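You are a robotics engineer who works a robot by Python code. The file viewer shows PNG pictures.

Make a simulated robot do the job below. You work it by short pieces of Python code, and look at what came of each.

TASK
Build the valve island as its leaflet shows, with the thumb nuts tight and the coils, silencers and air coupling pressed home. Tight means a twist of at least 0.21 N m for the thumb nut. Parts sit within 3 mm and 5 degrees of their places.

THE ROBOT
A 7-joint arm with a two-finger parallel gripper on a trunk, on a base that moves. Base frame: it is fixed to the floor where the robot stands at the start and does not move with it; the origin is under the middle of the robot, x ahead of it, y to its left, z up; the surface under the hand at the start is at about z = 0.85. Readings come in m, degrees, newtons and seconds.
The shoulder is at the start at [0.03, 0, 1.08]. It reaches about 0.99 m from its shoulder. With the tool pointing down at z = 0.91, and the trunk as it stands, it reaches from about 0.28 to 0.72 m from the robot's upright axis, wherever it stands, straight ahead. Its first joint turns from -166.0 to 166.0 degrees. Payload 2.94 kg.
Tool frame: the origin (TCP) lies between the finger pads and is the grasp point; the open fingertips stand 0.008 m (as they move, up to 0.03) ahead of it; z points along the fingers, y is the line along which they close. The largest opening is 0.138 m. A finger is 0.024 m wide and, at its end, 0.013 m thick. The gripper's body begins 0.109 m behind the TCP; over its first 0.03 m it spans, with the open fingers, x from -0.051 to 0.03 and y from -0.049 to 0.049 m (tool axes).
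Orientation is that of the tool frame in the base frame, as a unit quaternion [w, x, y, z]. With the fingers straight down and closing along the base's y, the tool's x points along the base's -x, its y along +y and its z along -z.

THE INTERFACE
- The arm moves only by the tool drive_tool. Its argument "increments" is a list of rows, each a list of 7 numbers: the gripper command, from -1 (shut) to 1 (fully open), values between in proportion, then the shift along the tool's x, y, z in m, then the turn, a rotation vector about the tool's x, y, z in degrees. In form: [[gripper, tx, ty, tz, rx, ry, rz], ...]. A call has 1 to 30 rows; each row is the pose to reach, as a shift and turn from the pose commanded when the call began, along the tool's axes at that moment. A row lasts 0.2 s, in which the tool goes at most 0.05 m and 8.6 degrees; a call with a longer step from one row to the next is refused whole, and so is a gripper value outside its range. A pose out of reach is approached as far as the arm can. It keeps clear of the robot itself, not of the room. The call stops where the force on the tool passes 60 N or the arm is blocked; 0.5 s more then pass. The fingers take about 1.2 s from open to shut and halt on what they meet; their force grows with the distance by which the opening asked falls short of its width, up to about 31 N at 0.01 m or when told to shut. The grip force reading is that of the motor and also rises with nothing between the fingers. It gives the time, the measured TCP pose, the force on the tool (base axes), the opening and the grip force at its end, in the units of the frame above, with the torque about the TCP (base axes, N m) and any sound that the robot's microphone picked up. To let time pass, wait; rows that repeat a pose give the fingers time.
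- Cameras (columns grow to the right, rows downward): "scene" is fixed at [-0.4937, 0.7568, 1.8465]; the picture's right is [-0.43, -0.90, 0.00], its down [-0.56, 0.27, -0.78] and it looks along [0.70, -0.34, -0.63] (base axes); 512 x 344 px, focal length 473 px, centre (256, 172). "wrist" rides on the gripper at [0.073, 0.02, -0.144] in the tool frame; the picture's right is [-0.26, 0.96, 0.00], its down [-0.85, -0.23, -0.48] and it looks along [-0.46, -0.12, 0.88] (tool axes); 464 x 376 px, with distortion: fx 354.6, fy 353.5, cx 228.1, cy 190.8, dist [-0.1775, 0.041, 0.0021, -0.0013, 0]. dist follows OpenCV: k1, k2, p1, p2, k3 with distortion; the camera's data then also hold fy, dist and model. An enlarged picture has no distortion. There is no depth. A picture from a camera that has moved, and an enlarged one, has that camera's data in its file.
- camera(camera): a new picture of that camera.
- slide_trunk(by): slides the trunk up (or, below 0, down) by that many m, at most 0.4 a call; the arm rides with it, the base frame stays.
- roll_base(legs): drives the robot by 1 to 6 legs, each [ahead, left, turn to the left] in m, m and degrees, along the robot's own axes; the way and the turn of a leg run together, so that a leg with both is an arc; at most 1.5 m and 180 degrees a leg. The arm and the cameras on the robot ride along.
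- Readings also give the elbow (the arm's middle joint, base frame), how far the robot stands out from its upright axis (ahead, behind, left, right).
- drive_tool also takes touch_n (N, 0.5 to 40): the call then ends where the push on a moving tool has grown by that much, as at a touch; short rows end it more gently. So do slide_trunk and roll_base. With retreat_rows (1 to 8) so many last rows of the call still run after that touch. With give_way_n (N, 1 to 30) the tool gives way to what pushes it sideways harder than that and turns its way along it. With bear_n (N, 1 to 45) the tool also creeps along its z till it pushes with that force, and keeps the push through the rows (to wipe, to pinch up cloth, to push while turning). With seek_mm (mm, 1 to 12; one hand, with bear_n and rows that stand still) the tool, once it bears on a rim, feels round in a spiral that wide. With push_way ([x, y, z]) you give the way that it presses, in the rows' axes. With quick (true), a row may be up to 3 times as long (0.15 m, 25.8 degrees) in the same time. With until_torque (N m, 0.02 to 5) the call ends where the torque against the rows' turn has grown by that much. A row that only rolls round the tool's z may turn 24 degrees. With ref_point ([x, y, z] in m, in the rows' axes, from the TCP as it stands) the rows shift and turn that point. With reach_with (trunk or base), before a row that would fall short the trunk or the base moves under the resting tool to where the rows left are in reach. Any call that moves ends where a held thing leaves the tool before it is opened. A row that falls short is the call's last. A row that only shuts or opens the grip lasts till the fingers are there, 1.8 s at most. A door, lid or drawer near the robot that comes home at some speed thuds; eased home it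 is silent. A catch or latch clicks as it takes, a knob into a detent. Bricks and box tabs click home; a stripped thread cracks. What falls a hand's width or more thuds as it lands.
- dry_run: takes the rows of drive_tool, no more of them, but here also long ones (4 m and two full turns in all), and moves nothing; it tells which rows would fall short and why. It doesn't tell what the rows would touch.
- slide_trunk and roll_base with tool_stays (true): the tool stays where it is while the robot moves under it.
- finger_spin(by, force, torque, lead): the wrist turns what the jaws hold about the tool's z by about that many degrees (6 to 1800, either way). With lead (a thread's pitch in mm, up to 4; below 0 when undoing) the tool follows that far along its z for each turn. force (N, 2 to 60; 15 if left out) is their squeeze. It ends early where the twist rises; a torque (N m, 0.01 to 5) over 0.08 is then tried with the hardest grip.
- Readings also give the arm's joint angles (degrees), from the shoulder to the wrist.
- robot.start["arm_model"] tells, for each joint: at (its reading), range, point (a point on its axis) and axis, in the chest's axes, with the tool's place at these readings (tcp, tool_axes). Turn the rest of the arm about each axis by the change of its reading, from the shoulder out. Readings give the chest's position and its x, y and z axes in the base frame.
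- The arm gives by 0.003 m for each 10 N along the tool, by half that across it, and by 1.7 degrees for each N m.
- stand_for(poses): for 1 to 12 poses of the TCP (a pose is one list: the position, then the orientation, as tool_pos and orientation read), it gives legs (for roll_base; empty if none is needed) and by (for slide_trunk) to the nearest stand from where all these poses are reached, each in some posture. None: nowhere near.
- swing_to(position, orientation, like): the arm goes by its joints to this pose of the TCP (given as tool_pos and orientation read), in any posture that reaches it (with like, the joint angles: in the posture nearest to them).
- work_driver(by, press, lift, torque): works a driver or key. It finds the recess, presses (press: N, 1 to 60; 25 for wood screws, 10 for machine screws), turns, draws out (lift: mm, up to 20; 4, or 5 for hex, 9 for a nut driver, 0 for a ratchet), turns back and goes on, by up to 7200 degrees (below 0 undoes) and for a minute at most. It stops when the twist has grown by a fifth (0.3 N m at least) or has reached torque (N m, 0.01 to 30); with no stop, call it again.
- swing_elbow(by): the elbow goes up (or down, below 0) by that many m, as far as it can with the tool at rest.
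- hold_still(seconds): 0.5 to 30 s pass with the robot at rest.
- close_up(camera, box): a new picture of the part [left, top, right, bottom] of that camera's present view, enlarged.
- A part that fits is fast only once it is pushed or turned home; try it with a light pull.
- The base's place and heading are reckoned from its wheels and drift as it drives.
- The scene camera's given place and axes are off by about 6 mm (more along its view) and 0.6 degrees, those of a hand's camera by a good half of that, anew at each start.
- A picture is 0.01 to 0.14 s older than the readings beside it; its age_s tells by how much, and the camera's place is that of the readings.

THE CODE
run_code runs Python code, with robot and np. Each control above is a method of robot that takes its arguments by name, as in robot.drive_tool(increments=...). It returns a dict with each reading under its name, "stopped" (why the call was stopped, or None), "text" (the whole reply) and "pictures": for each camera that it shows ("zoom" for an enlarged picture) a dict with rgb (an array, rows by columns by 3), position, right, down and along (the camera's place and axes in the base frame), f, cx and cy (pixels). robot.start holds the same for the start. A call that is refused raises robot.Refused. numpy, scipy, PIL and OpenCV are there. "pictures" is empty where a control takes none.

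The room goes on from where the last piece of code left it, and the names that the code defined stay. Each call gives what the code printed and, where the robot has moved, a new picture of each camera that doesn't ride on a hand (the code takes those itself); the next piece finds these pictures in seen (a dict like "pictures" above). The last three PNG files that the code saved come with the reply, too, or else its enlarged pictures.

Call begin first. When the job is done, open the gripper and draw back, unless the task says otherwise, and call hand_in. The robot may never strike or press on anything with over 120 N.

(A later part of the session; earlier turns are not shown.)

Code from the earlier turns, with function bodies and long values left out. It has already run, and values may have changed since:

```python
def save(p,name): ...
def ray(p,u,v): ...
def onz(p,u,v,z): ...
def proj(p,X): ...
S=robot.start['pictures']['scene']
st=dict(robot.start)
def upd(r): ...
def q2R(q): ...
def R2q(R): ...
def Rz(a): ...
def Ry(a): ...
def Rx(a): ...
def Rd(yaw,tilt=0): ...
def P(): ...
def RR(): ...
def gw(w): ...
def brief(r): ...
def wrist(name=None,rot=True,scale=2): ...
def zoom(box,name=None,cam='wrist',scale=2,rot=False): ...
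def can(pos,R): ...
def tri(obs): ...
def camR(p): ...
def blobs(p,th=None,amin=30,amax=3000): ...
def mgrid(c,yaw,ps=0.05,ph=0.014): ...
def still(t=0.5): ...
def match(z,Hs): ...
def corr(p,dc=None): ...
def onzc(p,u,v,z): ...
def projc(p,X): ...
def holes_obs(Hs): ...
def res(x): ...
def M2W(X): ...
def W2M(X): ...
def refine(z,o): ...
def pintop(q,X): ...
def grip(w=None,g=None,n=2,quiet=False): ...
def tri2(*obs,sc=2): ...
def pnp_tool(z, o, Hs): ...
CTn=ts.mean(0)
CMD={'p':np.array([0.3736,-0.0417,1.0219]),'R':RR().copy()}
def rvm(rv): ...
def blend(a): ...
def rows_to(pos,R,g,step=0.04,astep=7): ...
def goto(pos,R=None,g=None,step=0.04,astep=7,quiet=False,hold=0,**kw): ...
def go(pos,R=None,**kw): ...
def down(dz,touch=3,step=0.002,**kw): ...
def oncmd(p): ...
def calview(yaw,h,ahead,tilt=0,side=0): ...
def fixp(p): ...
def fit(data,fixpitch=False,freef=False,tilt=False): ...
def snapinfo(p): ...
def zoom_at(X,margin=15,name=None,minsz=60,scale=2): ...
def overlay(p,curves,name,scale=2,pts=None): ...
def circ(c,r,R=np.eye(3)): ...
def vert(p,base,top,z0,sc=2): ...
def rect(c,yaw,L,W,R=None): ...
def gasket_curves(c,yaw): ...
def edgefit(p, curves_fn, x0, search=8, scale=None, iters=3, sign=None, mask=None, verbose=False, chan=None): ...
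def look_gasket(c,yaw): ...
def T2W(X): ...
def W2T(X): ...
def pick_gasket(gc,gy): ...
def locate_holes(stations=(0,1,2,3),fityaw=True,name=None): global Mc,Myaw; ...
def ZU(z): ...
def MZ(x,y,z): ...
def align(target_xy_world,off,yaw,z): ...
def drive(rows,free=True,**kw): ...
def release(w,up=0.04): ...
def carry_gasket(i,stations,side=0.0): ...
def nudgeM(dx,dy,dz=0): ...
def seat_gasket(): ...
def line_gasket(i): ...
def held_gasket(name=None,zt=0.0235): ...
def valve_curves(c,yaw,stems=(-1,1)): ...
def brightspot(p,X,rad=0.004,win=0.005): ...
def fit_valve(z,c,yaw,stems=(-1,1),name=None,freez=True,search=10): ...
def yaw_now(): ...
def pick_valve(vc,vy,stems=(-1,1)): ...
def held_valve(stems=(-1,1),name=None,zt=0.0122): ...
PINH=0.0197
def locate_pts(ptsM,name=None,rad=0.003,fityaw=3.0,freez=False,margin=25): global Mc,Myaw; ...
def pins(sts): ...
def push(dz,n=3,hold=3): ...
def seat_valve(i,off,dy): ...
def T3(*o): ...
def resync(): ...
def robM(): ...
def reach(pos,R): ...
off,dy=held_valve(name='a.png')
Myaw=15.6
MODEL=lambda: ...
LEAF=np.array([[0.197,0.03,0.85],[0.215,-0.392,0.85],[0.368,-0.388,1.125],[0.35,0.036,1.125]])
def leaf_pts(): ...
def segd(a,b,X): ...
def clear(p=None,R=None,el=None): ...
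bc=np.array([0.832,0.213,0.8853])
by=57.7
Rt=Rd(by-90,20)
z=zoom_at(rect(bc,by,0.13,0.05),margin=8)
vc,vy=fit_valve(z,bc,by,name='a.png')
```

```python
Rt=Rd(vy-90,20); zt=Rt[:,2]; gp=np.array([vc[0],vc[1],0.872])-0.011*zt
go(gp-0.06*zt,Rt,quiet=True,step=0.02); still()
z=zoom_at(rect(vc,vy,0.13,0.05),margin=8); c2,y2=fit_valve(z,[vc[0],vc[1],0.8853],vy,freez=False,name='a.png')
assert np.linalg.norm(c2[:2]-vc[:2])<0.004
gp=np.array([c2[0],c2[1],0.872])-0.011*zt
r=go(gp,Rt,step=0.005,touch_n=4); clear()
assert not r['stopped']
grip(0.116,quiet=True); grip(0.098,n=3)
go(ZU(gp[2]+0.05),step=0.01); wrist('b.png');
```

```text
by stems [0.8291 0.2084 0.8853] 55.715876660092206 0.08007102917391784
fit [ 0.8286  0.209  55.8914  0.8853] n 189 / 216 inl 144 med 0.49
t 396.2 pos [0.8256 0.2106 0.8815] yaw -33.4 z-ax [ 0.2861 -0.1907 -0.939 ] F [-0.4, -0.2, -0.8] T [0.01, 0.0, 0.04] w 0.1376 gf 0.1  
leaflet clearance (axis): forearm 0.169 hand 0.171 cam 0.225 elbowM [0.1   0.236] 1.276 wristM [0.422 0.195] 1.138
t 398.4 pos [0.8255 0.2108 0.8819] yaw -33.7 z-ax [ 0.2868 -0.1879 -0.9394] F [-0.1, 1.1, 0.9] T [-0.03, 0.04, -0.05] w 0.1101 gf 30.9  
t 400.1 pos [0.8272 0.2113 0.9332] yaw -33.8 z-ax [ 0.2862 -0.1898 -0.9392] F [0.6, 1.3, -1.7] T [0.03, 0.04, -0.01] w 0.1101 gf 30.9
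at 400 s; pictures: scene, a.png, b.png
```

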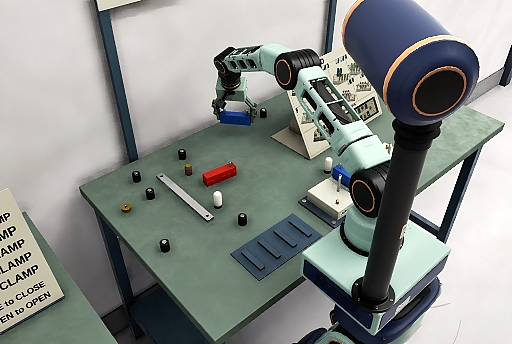

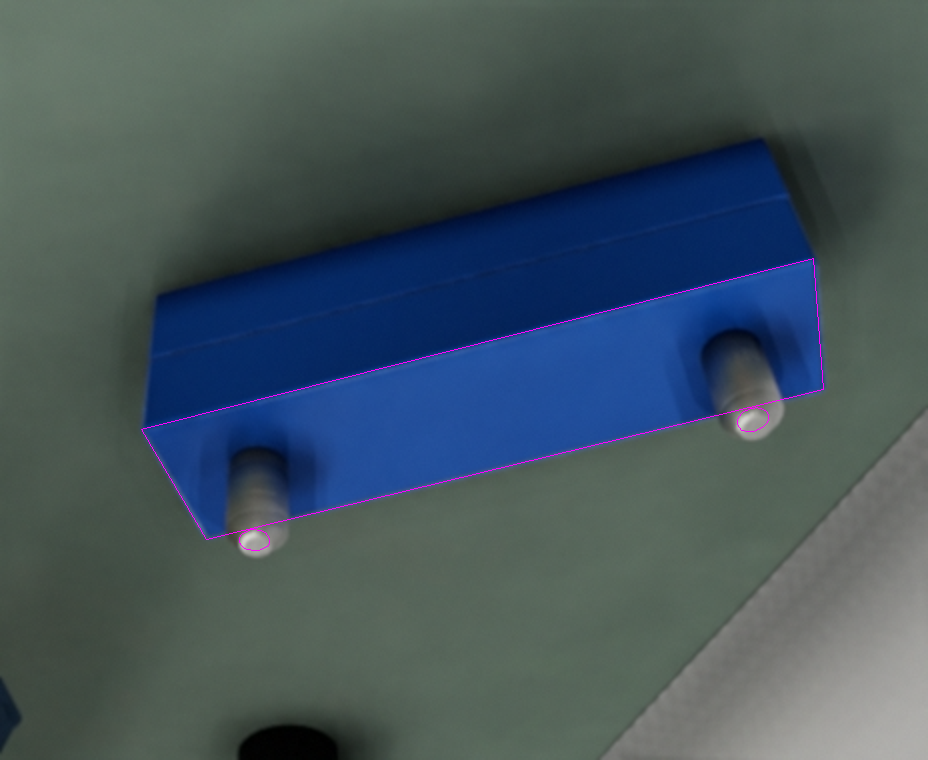

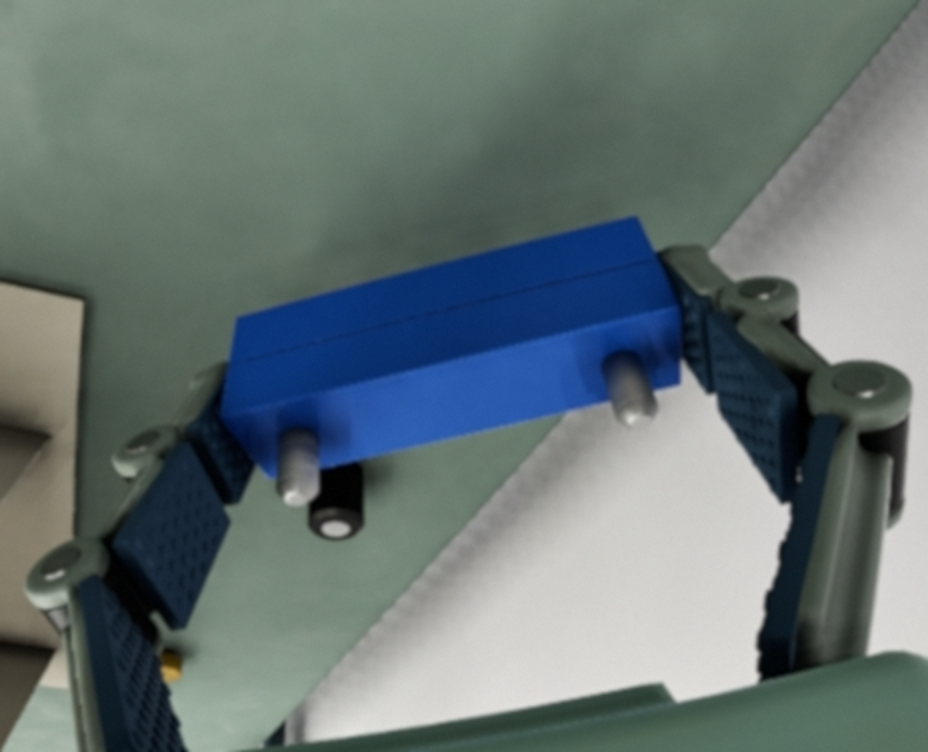

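```python
gz=gp[2]
go(MZ(0.44,0.18,0.97),quiet=True); go(MZ(0.18,0.20,0.97),quiet=True); clear(); wrist('a.png')
go(ZU(gz+0.012),quiet=True,step=0.02)
down(0.018,touch=4,step=0.001); push(0.001)
stage=CMD['p']+0.011*CMD['R'][:,2]
grip(0.125,quiet=True); grip(0.136,quiet=True)
go(CMD['p']-0.08*CMD['R'][:,2],quiet=True,step=0.015)
go([stage[0],stage[1],0.97],Rd(56),quiet=True); go(ZU(0.95),g=gw(0.06),quiet=True); still(); clear()
z=zoom_at(rect([stage[0],stage[1],0.8853],56,0.13,0.05),margin=8)
vc,vy=fit_valve(z,[stage[0],stage[1],0.8853],56,name='b.png')
```

```text
leaflet clearance (axis): forearm 0.343 hand 0.170 cam 0.324 elbowM [-0.099  0.295] 1.5 wristM [0.119 0.271] 1.226
t 407.3 pos [0.5146 0.2022 0.8822] yaw -33.8 z-ax [ 0.2862 -0.1898 -0.9392] F [0.1, 0.5, -2.5] T [-0.03, 0.0, -0.01] w 0.1101 gf 30.9 STOP: stopped in row 14: the force on the tool changed by as much as was asked; the commanded pose now lies on the row's line, as far along as the tool got
cmd z 0.8812 meas [0.5146 0.2021 0.8821] meanF [0.27, -0.21, -0.26] T [0.01, -0.06, -0.01] w 0.1101 
leaflet clearance (axis): forearm 0.252 hand 0.173 cam 0.232 elbowM [-0.072  0.184] 1.467 wristM [0.182 0.197] 1.222
by stems [0.5167 0.1997 0.8853] 55.849945546163724 0.07932050106912152
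fit [ 0.5172  0.1999 55.918   0.8845] n 167 / 216 inl 129 med 0.42
at 416 s; pictures: scene, a.png, b.png
```

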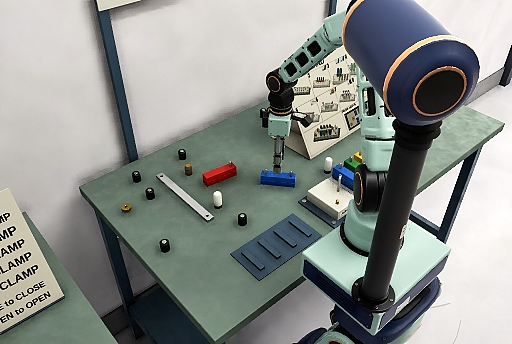

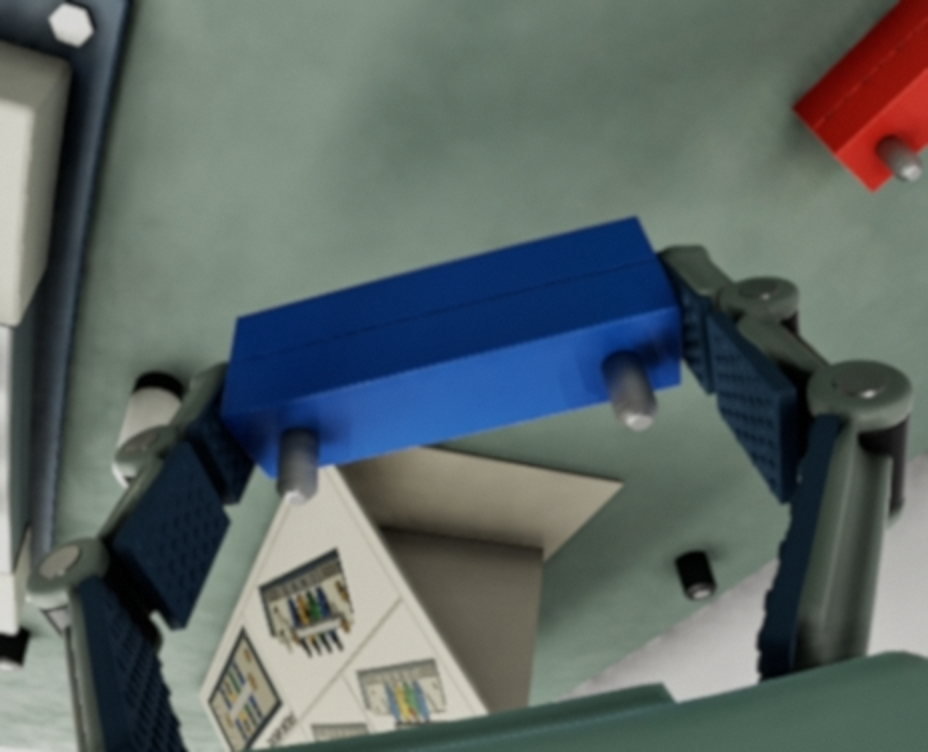

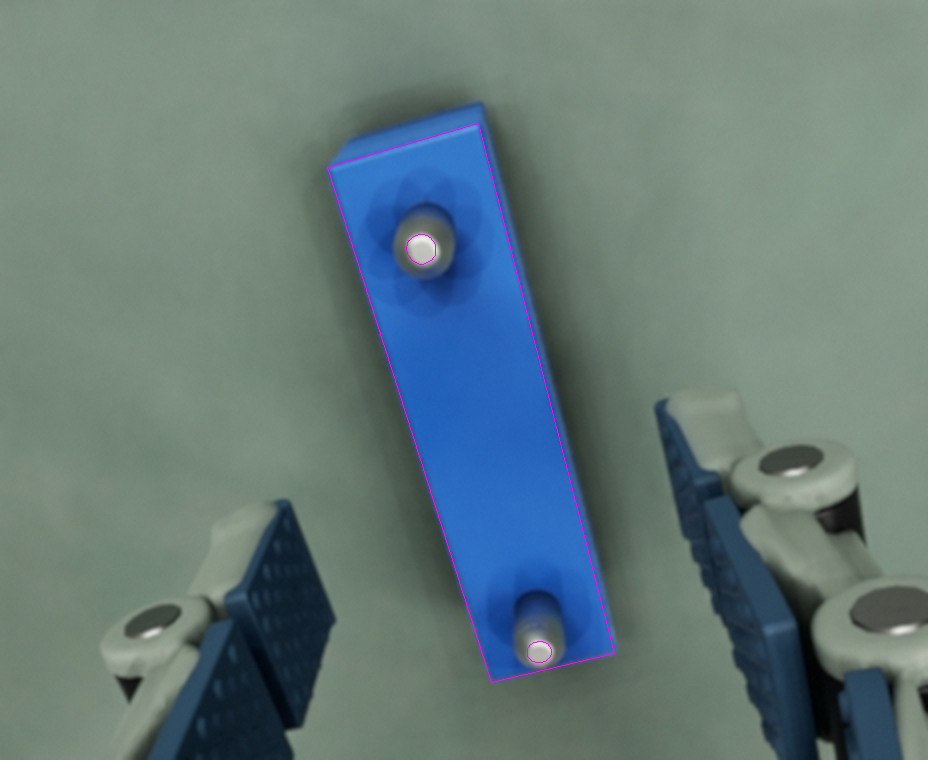

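```python
vc[2]=0.8853
pick_valve(vc,vy)
go(ZU(1.05),quiet=True); go(MZ(0.03,0.08,1.05),Rd(Myaw),quiet=True); go(MZ(0,-0.005,1.04),quiet=True); go(ZU(1.015),quiet=True,step=0.01); still()
z=locate_pts(pins((3,)),name='b.png',fityaw=6)
go(MZ(0,-0.075,1.015),Rd(Myaw),quiet=True,step=0.02); go(ZU(0.968),quiet=True,step=0.01); still()
off,dy=held_valve()
z=zoom_at(M2W([[-.06,-.15,0],[.06,-.15,0.06],[-.06,.0,.04],[0.06,.0,.05]]),margin=5)
overlay(z,MODEL(),'a.png');
```

```text
by stems [0.5175 0.1995 0.8853] 55.82948786860856 0.07929379805288479
fit [ 0.5179  0.1997 55.9015  0.8853] n 179 / 216 inl 141 med 0.33
t 419.6 pos [0.5174 0.2003 0.897 ] yaw 55.9 z-ax [ 0.0018  0.0009 -1.    ] F [0.5, 0.0, 0.2] T [0.01, 0.02, 0.0] w 0.0443 gf 0.1  
t 421.6 pos [0.5173 0.2002 0.8972] yaw 55.9 z-ax [ 0.0018  0.0009 -1.    ] F [0.2, -0.4, 0.0] T [0.1, -0.09, 0.02] w 0.0279 gf 30.4  
t 423.1 pos [0.5178 0.2001 0.94  ] yaw 55.9 z-ax [ 0.0018  0.0009 -1.    ] F [-0.1, 0.1, -3.0] T [-0.01, 0.02, -0.01] w 0.0279 gf 31.0  
pts 2 shift mm [-0.9472  0.2025] yaw 15.79 z 0.8937 res [ 0.9 -0.4 -1.6  0.5]
by stems [ 0.4131 -0.1119  0.9557] 16.403308558730096 0.07975526947098663
fit [ 0.4149 -0.111  16.1112  0.9548] n 194 / 216 inl 151 med 0.37
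in hand [-0.8574 -0.3948 13.1275] 0.3251178317137704
at 432 s; pictures: scene, b.png, a.png
```

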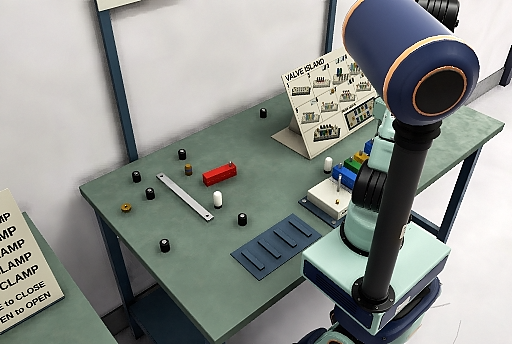

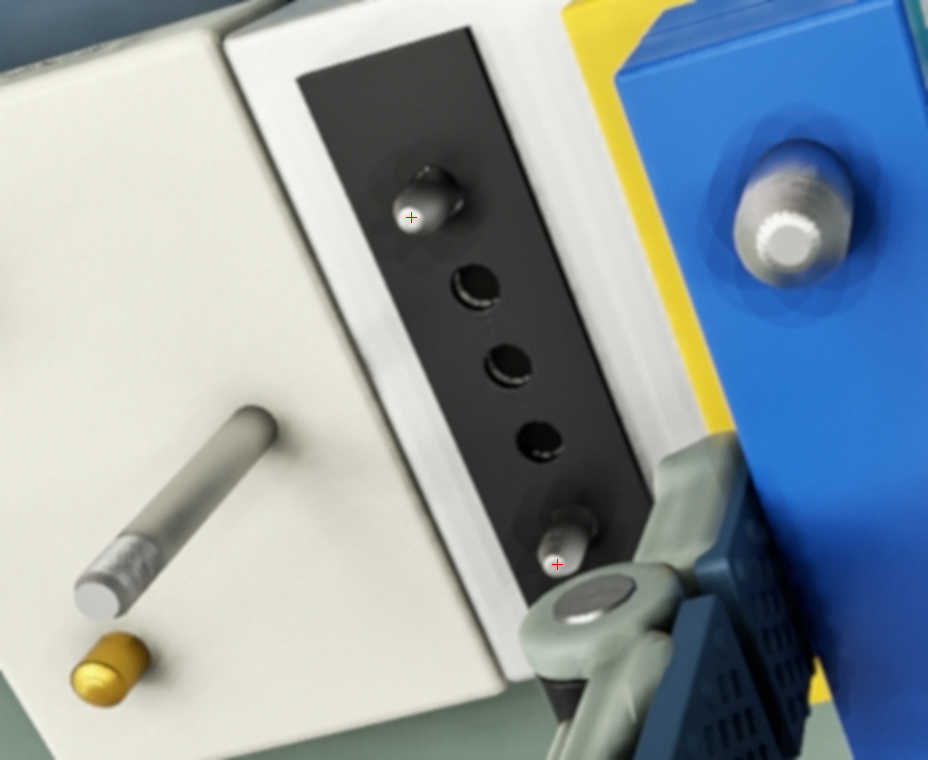

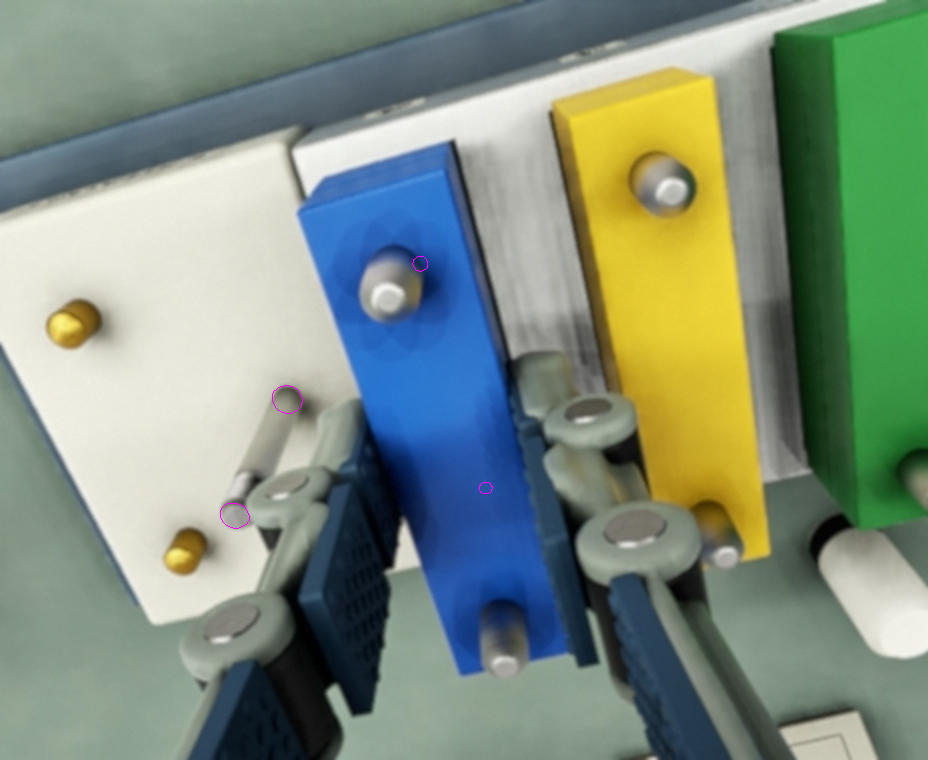

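```python
seat_valve(3,off,dy)
go(MZ(0.05,0.1,1.05),g=1,quiet=True); go(MZ(0.2,0.40,1.04),Rd(Myaw),quiet=True); go(MZ(0.28,0.464,1.04),Rd(16.4),quiet=True); still()
BZ=zoom_at(rect(MZ(0.327,0.464,0.858),16.4,0.29,0.05),margin=5,name='c.png')
```

```text
t 437.3 pos [ 0.4141 -0.112   0.9466] yaw 15.5 z-ax [ 0.002   0.0003 -1.    ] F [0.3, 0.4, -2.7] T [0.02, 0.02, -0.01] w 0.0279 gf 30.9 STOP: stopped in row 22: the force on the tool changed by as much as was asked; the commanded pose now lies on the row's line, as far along as the tool got
cmd z 0.9436 meas [ 0.4141 -0.112   0.9465] meanF [-0.86, 0.39, 4.74] T [0.01, 0.02, 0.03] w 0.0279 
cmd z 0.9456 meas [ 0.4141 -0.112   0.9466] meanF [-0.18, 0.07, 2.93] T [-0.02, 0.05, -0.01] w 0.0279
at 449 s; pictures: scene, b.png, a.png, c.png
```

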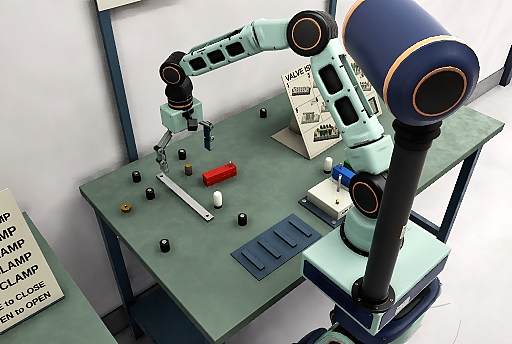

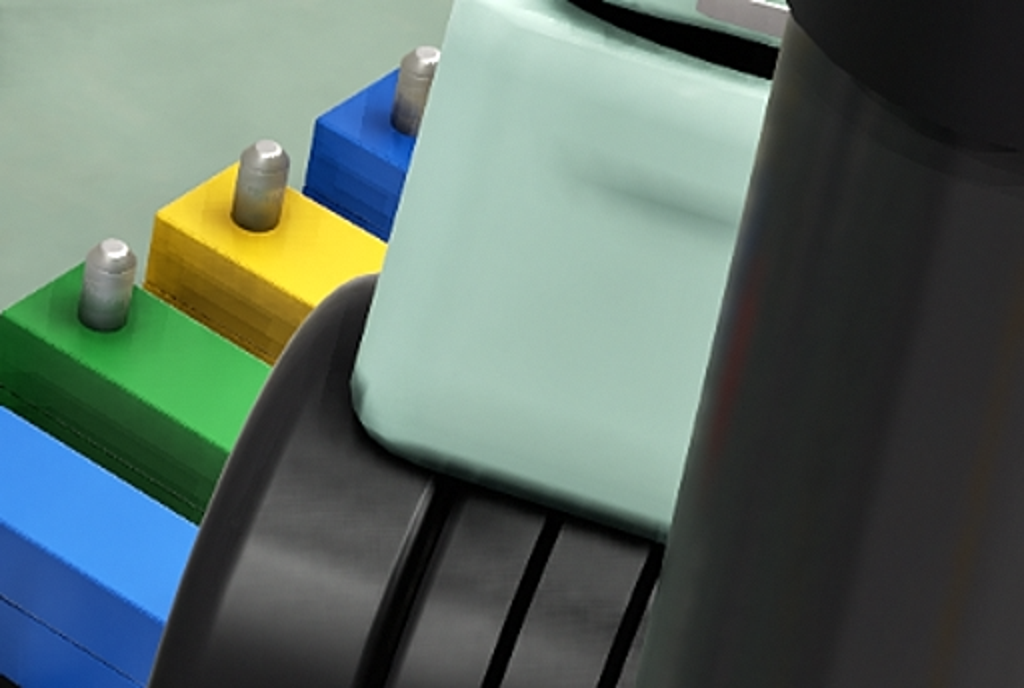

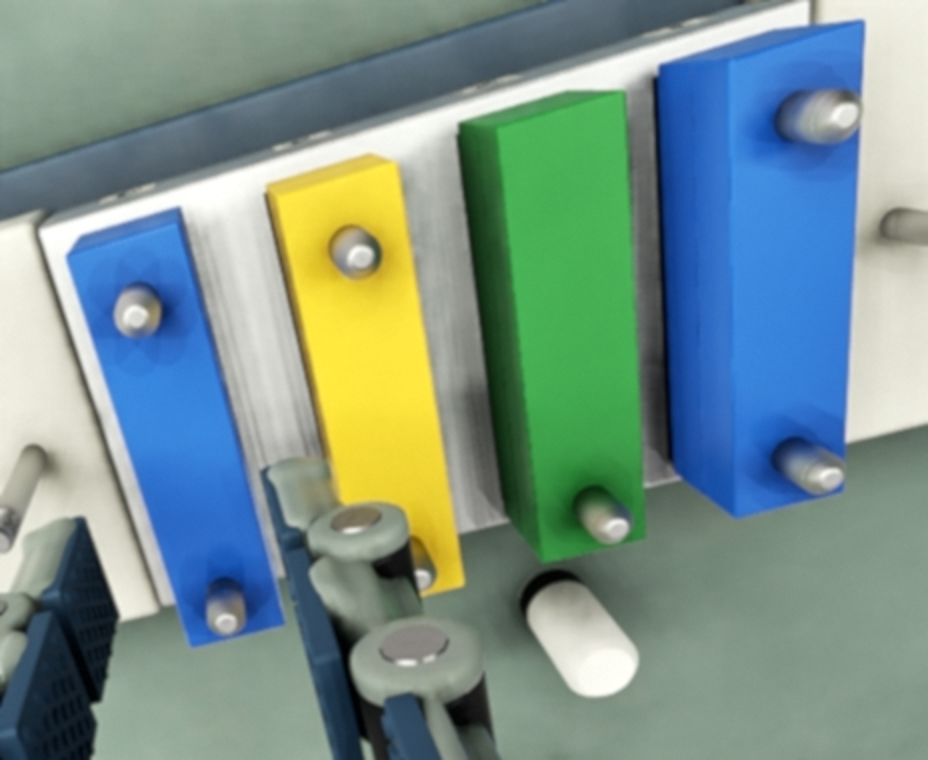

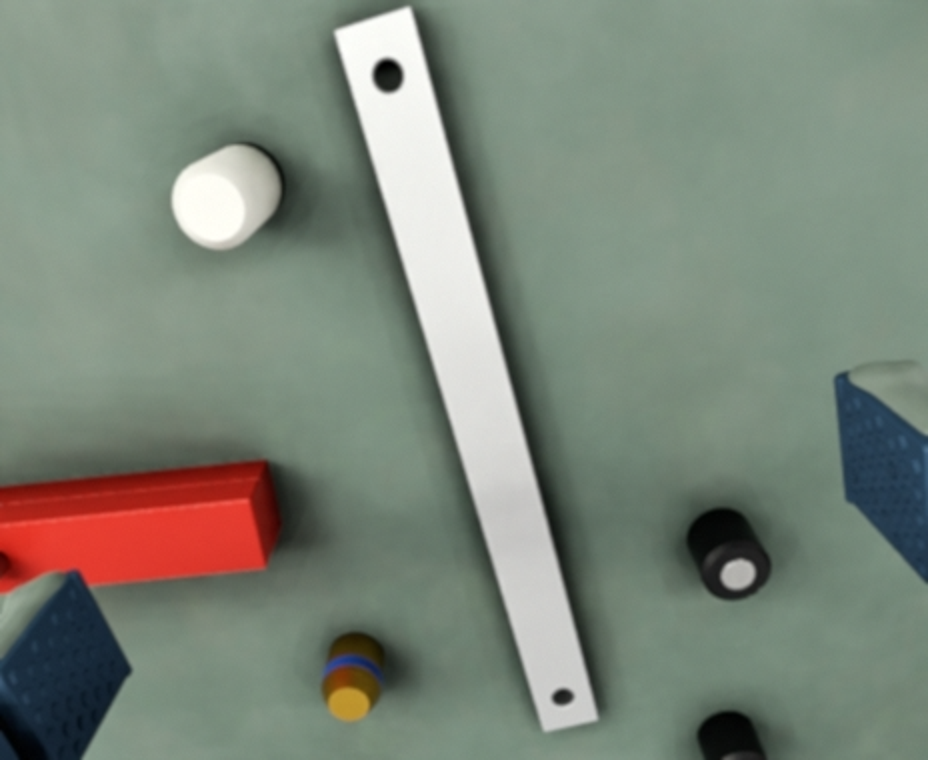

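```python
for zz in (0.856,0.858,0.860):
    q=np.array([onzc(BZ,u/2,v/2,zz) for u,v in [(333,31),(410,5),(599,719),(543,732),(388,75),(563,697)]])
    print(zz,'W',np.linalg.norm(q[0]-q[1]).round(4),np.linalg.norm(q[2]-q[3]).round(4),'L',np.linalg.norm(q[0]-q[3]).round(4),'holes',np.linalg.norm(q[4]-q[5]).round(4),q[4:].mean(0),np.degrees(np.arctan2(*(q[5]-q[4])[[1,0]])))
print('red corner',W2M(onzc(BZ,283/2,525/2,0.85)),W2M(onzc(BZ,267/2,462/2,0.85)),'bar',W2M(q[4:].mean(0)))
zs=zoom([185,190,235,228],'a.png',cam='scene')
zn=zoom([112,196,142,220],'b.png',cam='scene')
```

```text
0.856 W 0.0246 0.0249 L 0.2777 holes 0.2459 [0.5849 0.4966 0.856 ] 16.76278110456042
0.858 W 0.0244 0.0247 L 0.276 holes 0.2444 [0.5841 0.4965 0.858 ] 16.762781104560414
0.86 W 0.0243 0.0246 L 0.2744 holes 0.243 [0.5833 0.4964 0.86  ] 16.762781104560425
red corner [ 0.348   0.3754 -0.0437] [ 0.3213  0.3785 -0.0437] bar [ 0.3282  0.4633 -0.0337]
at 449 s; pictures: a.png, b.png
```

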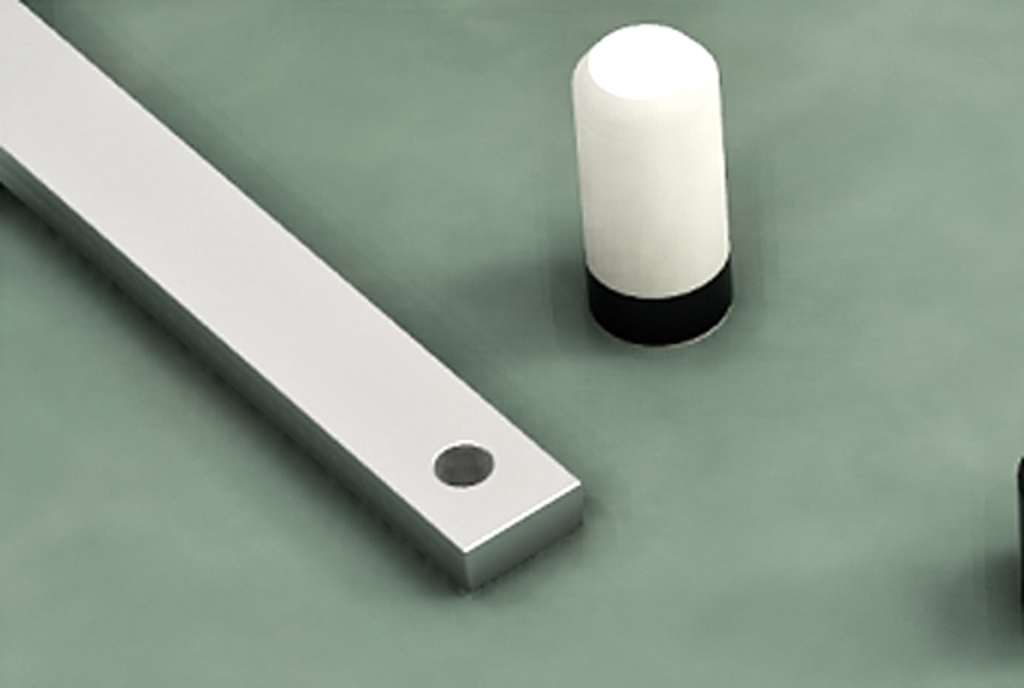

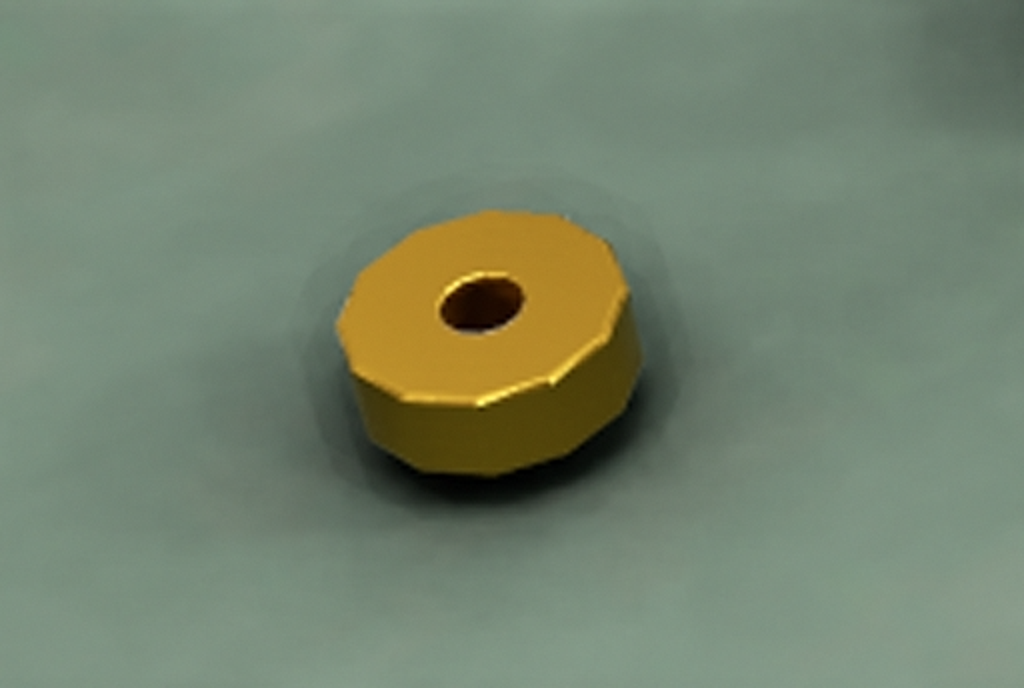

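```python
BL,BW,BT=0.276,0.024,0.008
def bar_curves(c,yaw): return [rect(c,yaw,BL,BW)]+[circ(np.array(c)+Rz(yaw)@[s_*0.122,0,0],0.0048) for s_ in(-1,1)]
bc=np.array([0.5841,0.4965,0.858]); by=16.76
x=edgefit(BZ,lambda x:bar_curves([x[0],x[1],0.858],x[2]),[bc[0],bc[1],by],search=4,scale=[.001,.001,1],verbose=True)
bc[:2]=x[:2]; by=x[2]
go([bc[0],bc[1],0.92],Rd(by),g=gw(0.04),quiet=True); still()
z=snapinfo(zoom([130,0,330,376]))
x=edgefit(z,lambda x:bar_curves([x[0],x[1],0.858],x[2]),[bc[0],bc[1],by],search=5,scale=[.001,.001,1],verbose=True)
overlay(z,bar_curves([x[0],x[1],0.858],x[2]),'a.png');
```

```text
fit [ 0.5841  0.4966 16.7711] n 378 / 378 inl 366 med 0.49
fit [ 0.5839  0.4957 16.7498] n 277 / 378 inl 268 med 0.25
at 451 s; pictures: scene, a.png
```

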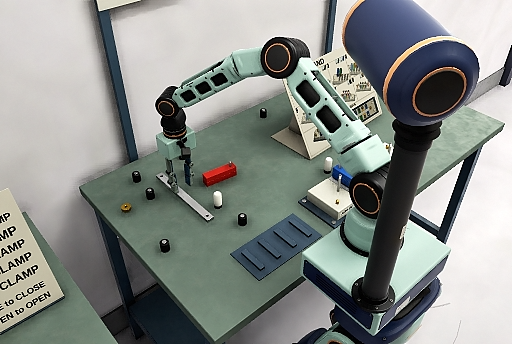

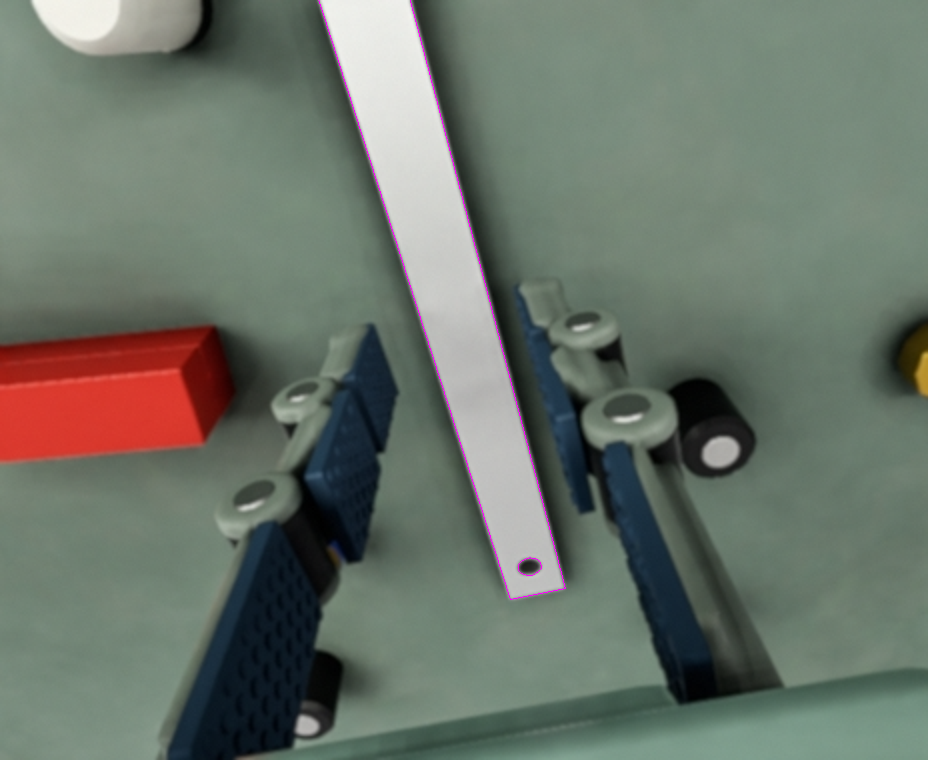

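```python
bc[:2]=x[:2]; by=x[2]
go([bc[0],bc[1],0.890],Rd(by),step=0.008,quiet=True)
down(0.014,touch=3,step=0.001); ztouch=CMD['p'][2]
push(-0.0005,n=1,hold=1)
grip(0.028,quiet=True); grip(0.012,n=3)
go(ZU(0.92),step=0.006); still(); print(st['mean force'])
def held_bar(name=None,zt=0.0222):
    z=snapinfo(zoom([130,0,330,376]))
    def cur(x):
        R=CMD['R']@Rz(x[2])@Ry(x[4]); c=T2W([x[0],x[1],x[3]])
        return [rect(c,0,BL,BW,R=R)]+[circ(c+R@[s_*0.122,0,0],0.0048,R=R) for s_ in(-1,1)]
    x=edgefit(z,cur,[0,-0.0004,0,zt,0],search=4,scale=[.001,.001,1,.001,1],verbose=True)
    x5=x.copy()
    x=edgefit(z,lambda x:cur([x[0],x[1],x[2],zt,0]),x[:3],search=4,scale=[.001,.001,1],verbose=True)
    if name: overlay(z,cur([x[0],x[1],x[2],zt,0]),name)
    return np.array([x[0],x[1],zt]),-x[2]
boff,bdy=held_bar('a.png'); print(boff,bdy)
```

```text
t 455.2 pos [0.5846 0.4946 0.8802] yaw 16.6 z-ax [ 0.  0. -1.] F [-0.4, 1.4, 1.0] T [-0.01, -0.01, 0.01] w 0.0405 gf 0.2 STOP: stopped in row 13: the force on the tool changed by as much as was asked; the commanded pose now lies on the row's line, as far along as the tool got
cmd z 0.8807 meas [0.5846 0.4946 0.8802] meanF None T [0.01, -0.02, -0.01] w 0.0405 
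t 457.6 pos [0.5842 0.4942 0.8802] yaw 16.6 z-ax [ 0.002   0.0003 -1.    ] F [0.0, -0.5, -0.5] T [0.0, -0.03, -0.01] w 0.024 gf 30.6  
t 459.4 pos [0.5836 0.4957 0.9186] yaw 16.6 z-ax [ 0.002   0.0003 -1.    ] F [-0.2, -0.8, -2.0] T [0.05, -0.03, -0.02] w 0.024 gf 30.7  
[0.14, 0.03, -1.7]
fit [ 0.0001 -0.0002 -0.1252  0.0208  0.1915] n 249 / 378 inl 239 med 0.21
fit [-0.0012 -0.0004 -0.1412] n 249 / 378 inl 236 med 0.25
[-0.0012 -0.0004  0.0222] 0.14116047646140323
at 460 s; pictures: scene, a.png
```

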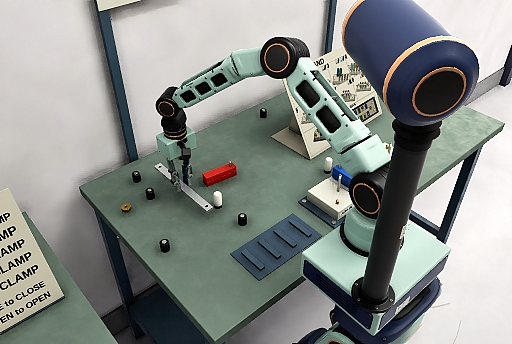

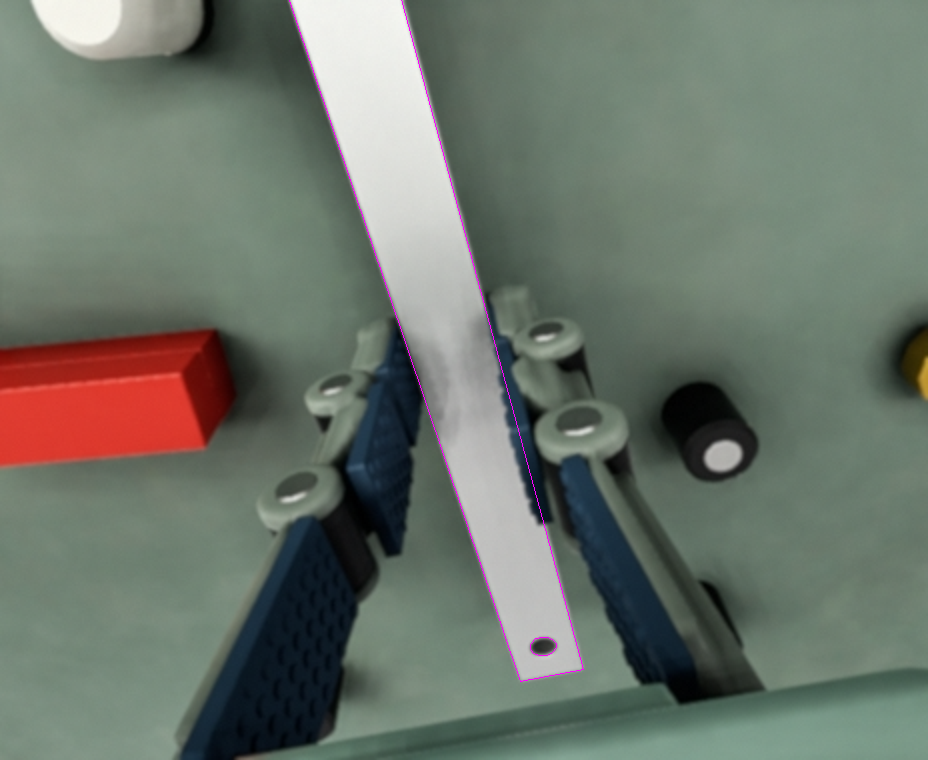

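```python
go(ZU(1.05),quiet=True,step=0.025); go(MZ(0.15,0.32,1.05),quiet=True,step=0.03); go(MZ(0.13,0.28,1.05),Rd(Myaw-90),quiet=True,astep=5)
go(MZ(0.065,0.075,1.05),quiet=True,step=0.03); still(); clear(); print(st['joint angles'])
SA=snapinfo(wrist())
overlay(SA,MODEL()[:4],'a.png')
Z1=zoom_at(M2W([[0,0.122,0.0634],[0,0.122,0.0]]),minsz=70); Z2=zoom_at(M2W([[0,-0.122,0.0634]]),minsz=70)
overlay(Z1,MODEL()[:4],'b.png'); overlay(Z2,MODEL()[:4],'c.png');
```

```text
leaflet clearance (axis): forearm 0.349 hand 0.203 cam 0.289 elbowM [-0.174  0.241] 1.518 wristM [0.065 0.075] 1.322
[46.5, 7.9, 11.2, 121.7, -2.0, 50.4, 55.4]
at 470 s; pictures: scene, a.png, b.png, c.png
```

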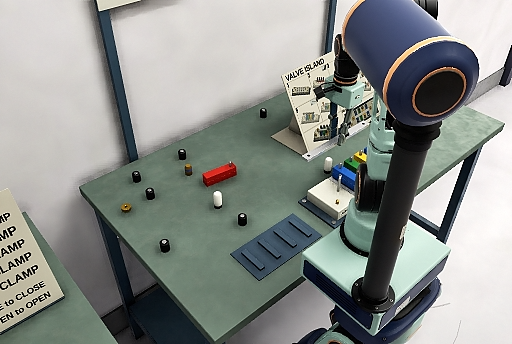

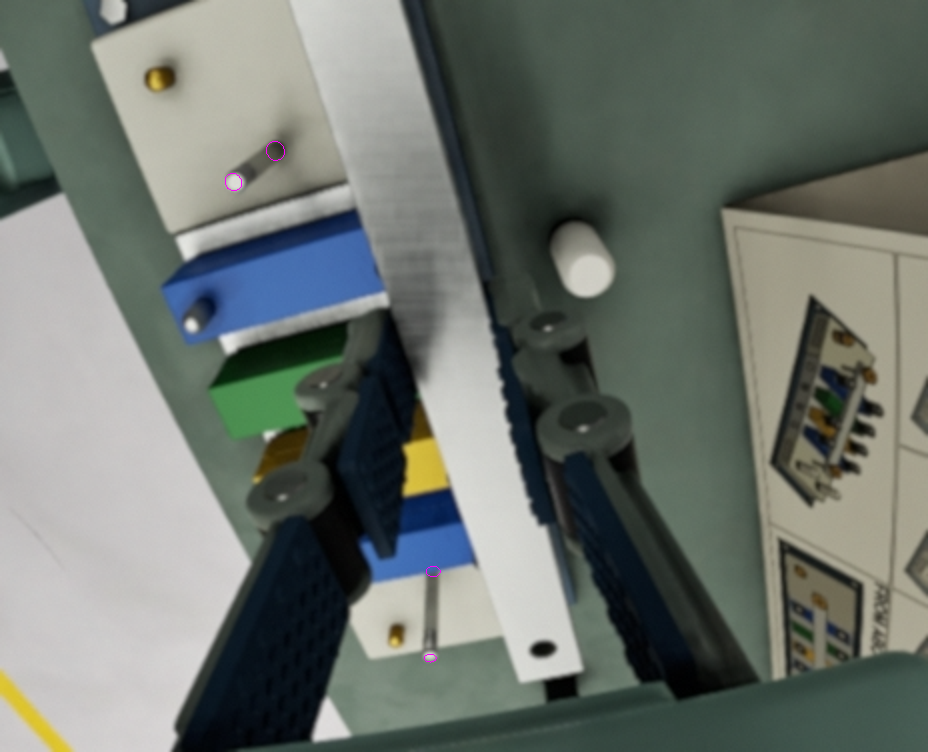

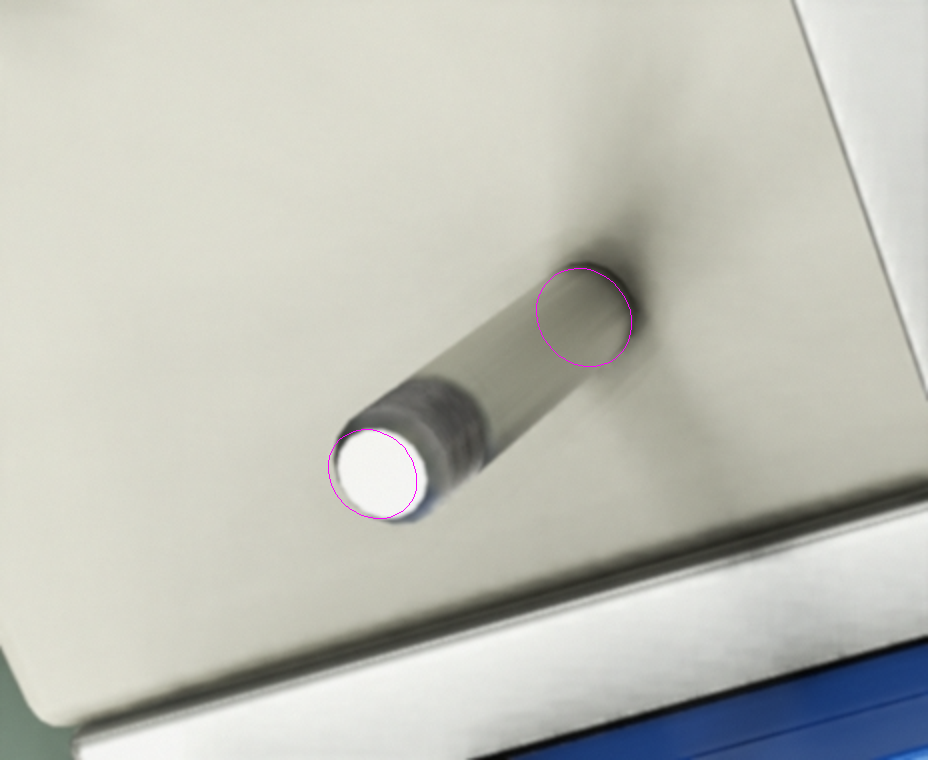

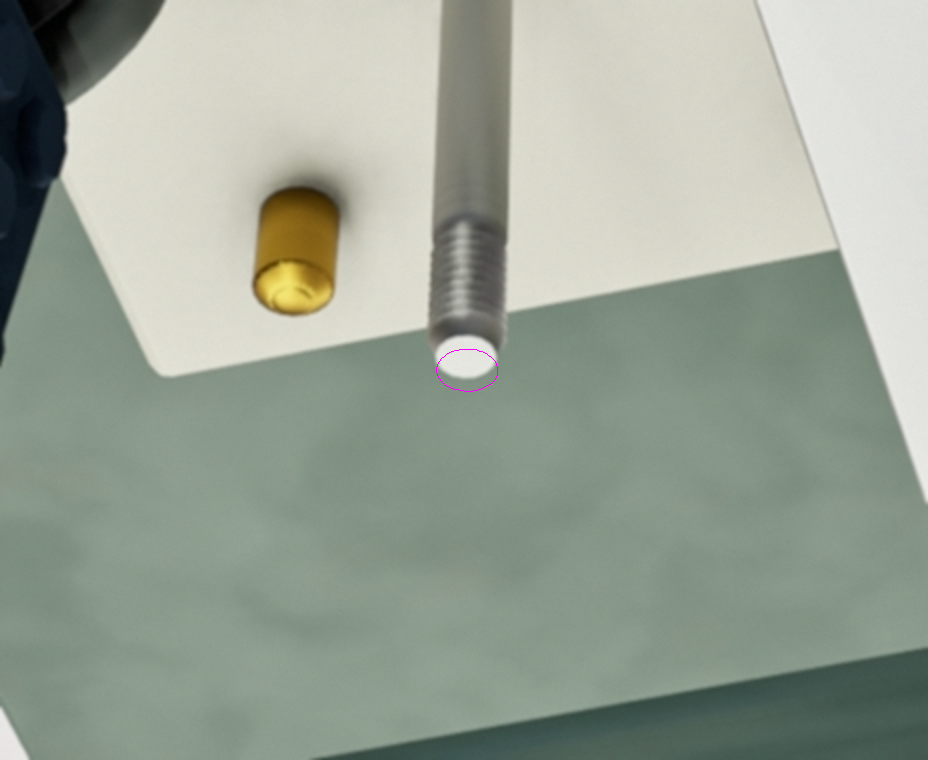

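```python
for zz in (0.955,0.956,0.957,0.958):
    a=onzc(Z1,381.5/2,473/2,zz); b=onzc(Z2,466/2,357/2,zz); print(zz,W2M(a),W2M(b),np.linalg.norm(a-b).round(4),np.degrees(np.arctan2(*(b-a)[[1,0]])))
from scipy.optimize import brentq
zz=brentq(lambda zz:np.linalg.norm(onzc(Z1,381.5/2,473/2,zz)-onzc(Z2,466/2,357/2,zz))-0.244,0.94,0.97)
a=onzc(Z1,381.5/2,473/2,zz); b=onzc(Z2,466/2,357/2,zz); STZ=zz
byaw=np.degrees(np.arctan2(*(b-a)[[1,0]])); mid=(a+b)/2; print(zz,W2M(mid),byaw)
boff,bdy=held_bar(); boff[0]=-0.0006
go([mid[0],mid[1],1.03],quiet=True,step=0.02)
align(mid,boff,byaw-bdy,zz+0.030+0.004); still(); print(P()-CMD['p'])
Z2=zoom_at([b],minsz=70); overlay(Z2,[circ(b,0.003)],'a.png')
uv=proj(S,a)[0]; zoom([uv[0]-12,uv[1]-10,uv[0]+12,uv[1]+10],'b.png',cam='scene'); wrist('c.png');
```

```text
0.955 [-0.0001  0.1217  0.0613] [-0.0004 -0.1226  0.0613] 0.2443 -74.26555126427974
0.956 [0.0002 0.1218 0.0623] [ 0.     -0.1215  0.0623] 0.2432 -74.26555126427974
0.957 [0.0006 0.1219 0.0633] [ 0.0004 -0.1203  0.0633] 0.2422 -74.26555126427974
0.958 [0.0009 0.122  0.0643] [ 0.0007 -0.1192  0.0643] 0.2412 -74.26555126427974
0.9552512531721123 [-0.0002 -0.0003  0.0615] -74.26555126427974
fit [-0.0042 -0.0005 -0.08    0.0235  0.3404] n 254 / 378 inl 239 med 0.29
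fit [-0.0016 -0.0003 -0.1275] n 254 / 378 inl 236 med 0.26
[ 0.0002 -0.0011 -0.0001]
at 474 s; pictures: scene, a.png, b.png, c.png
```

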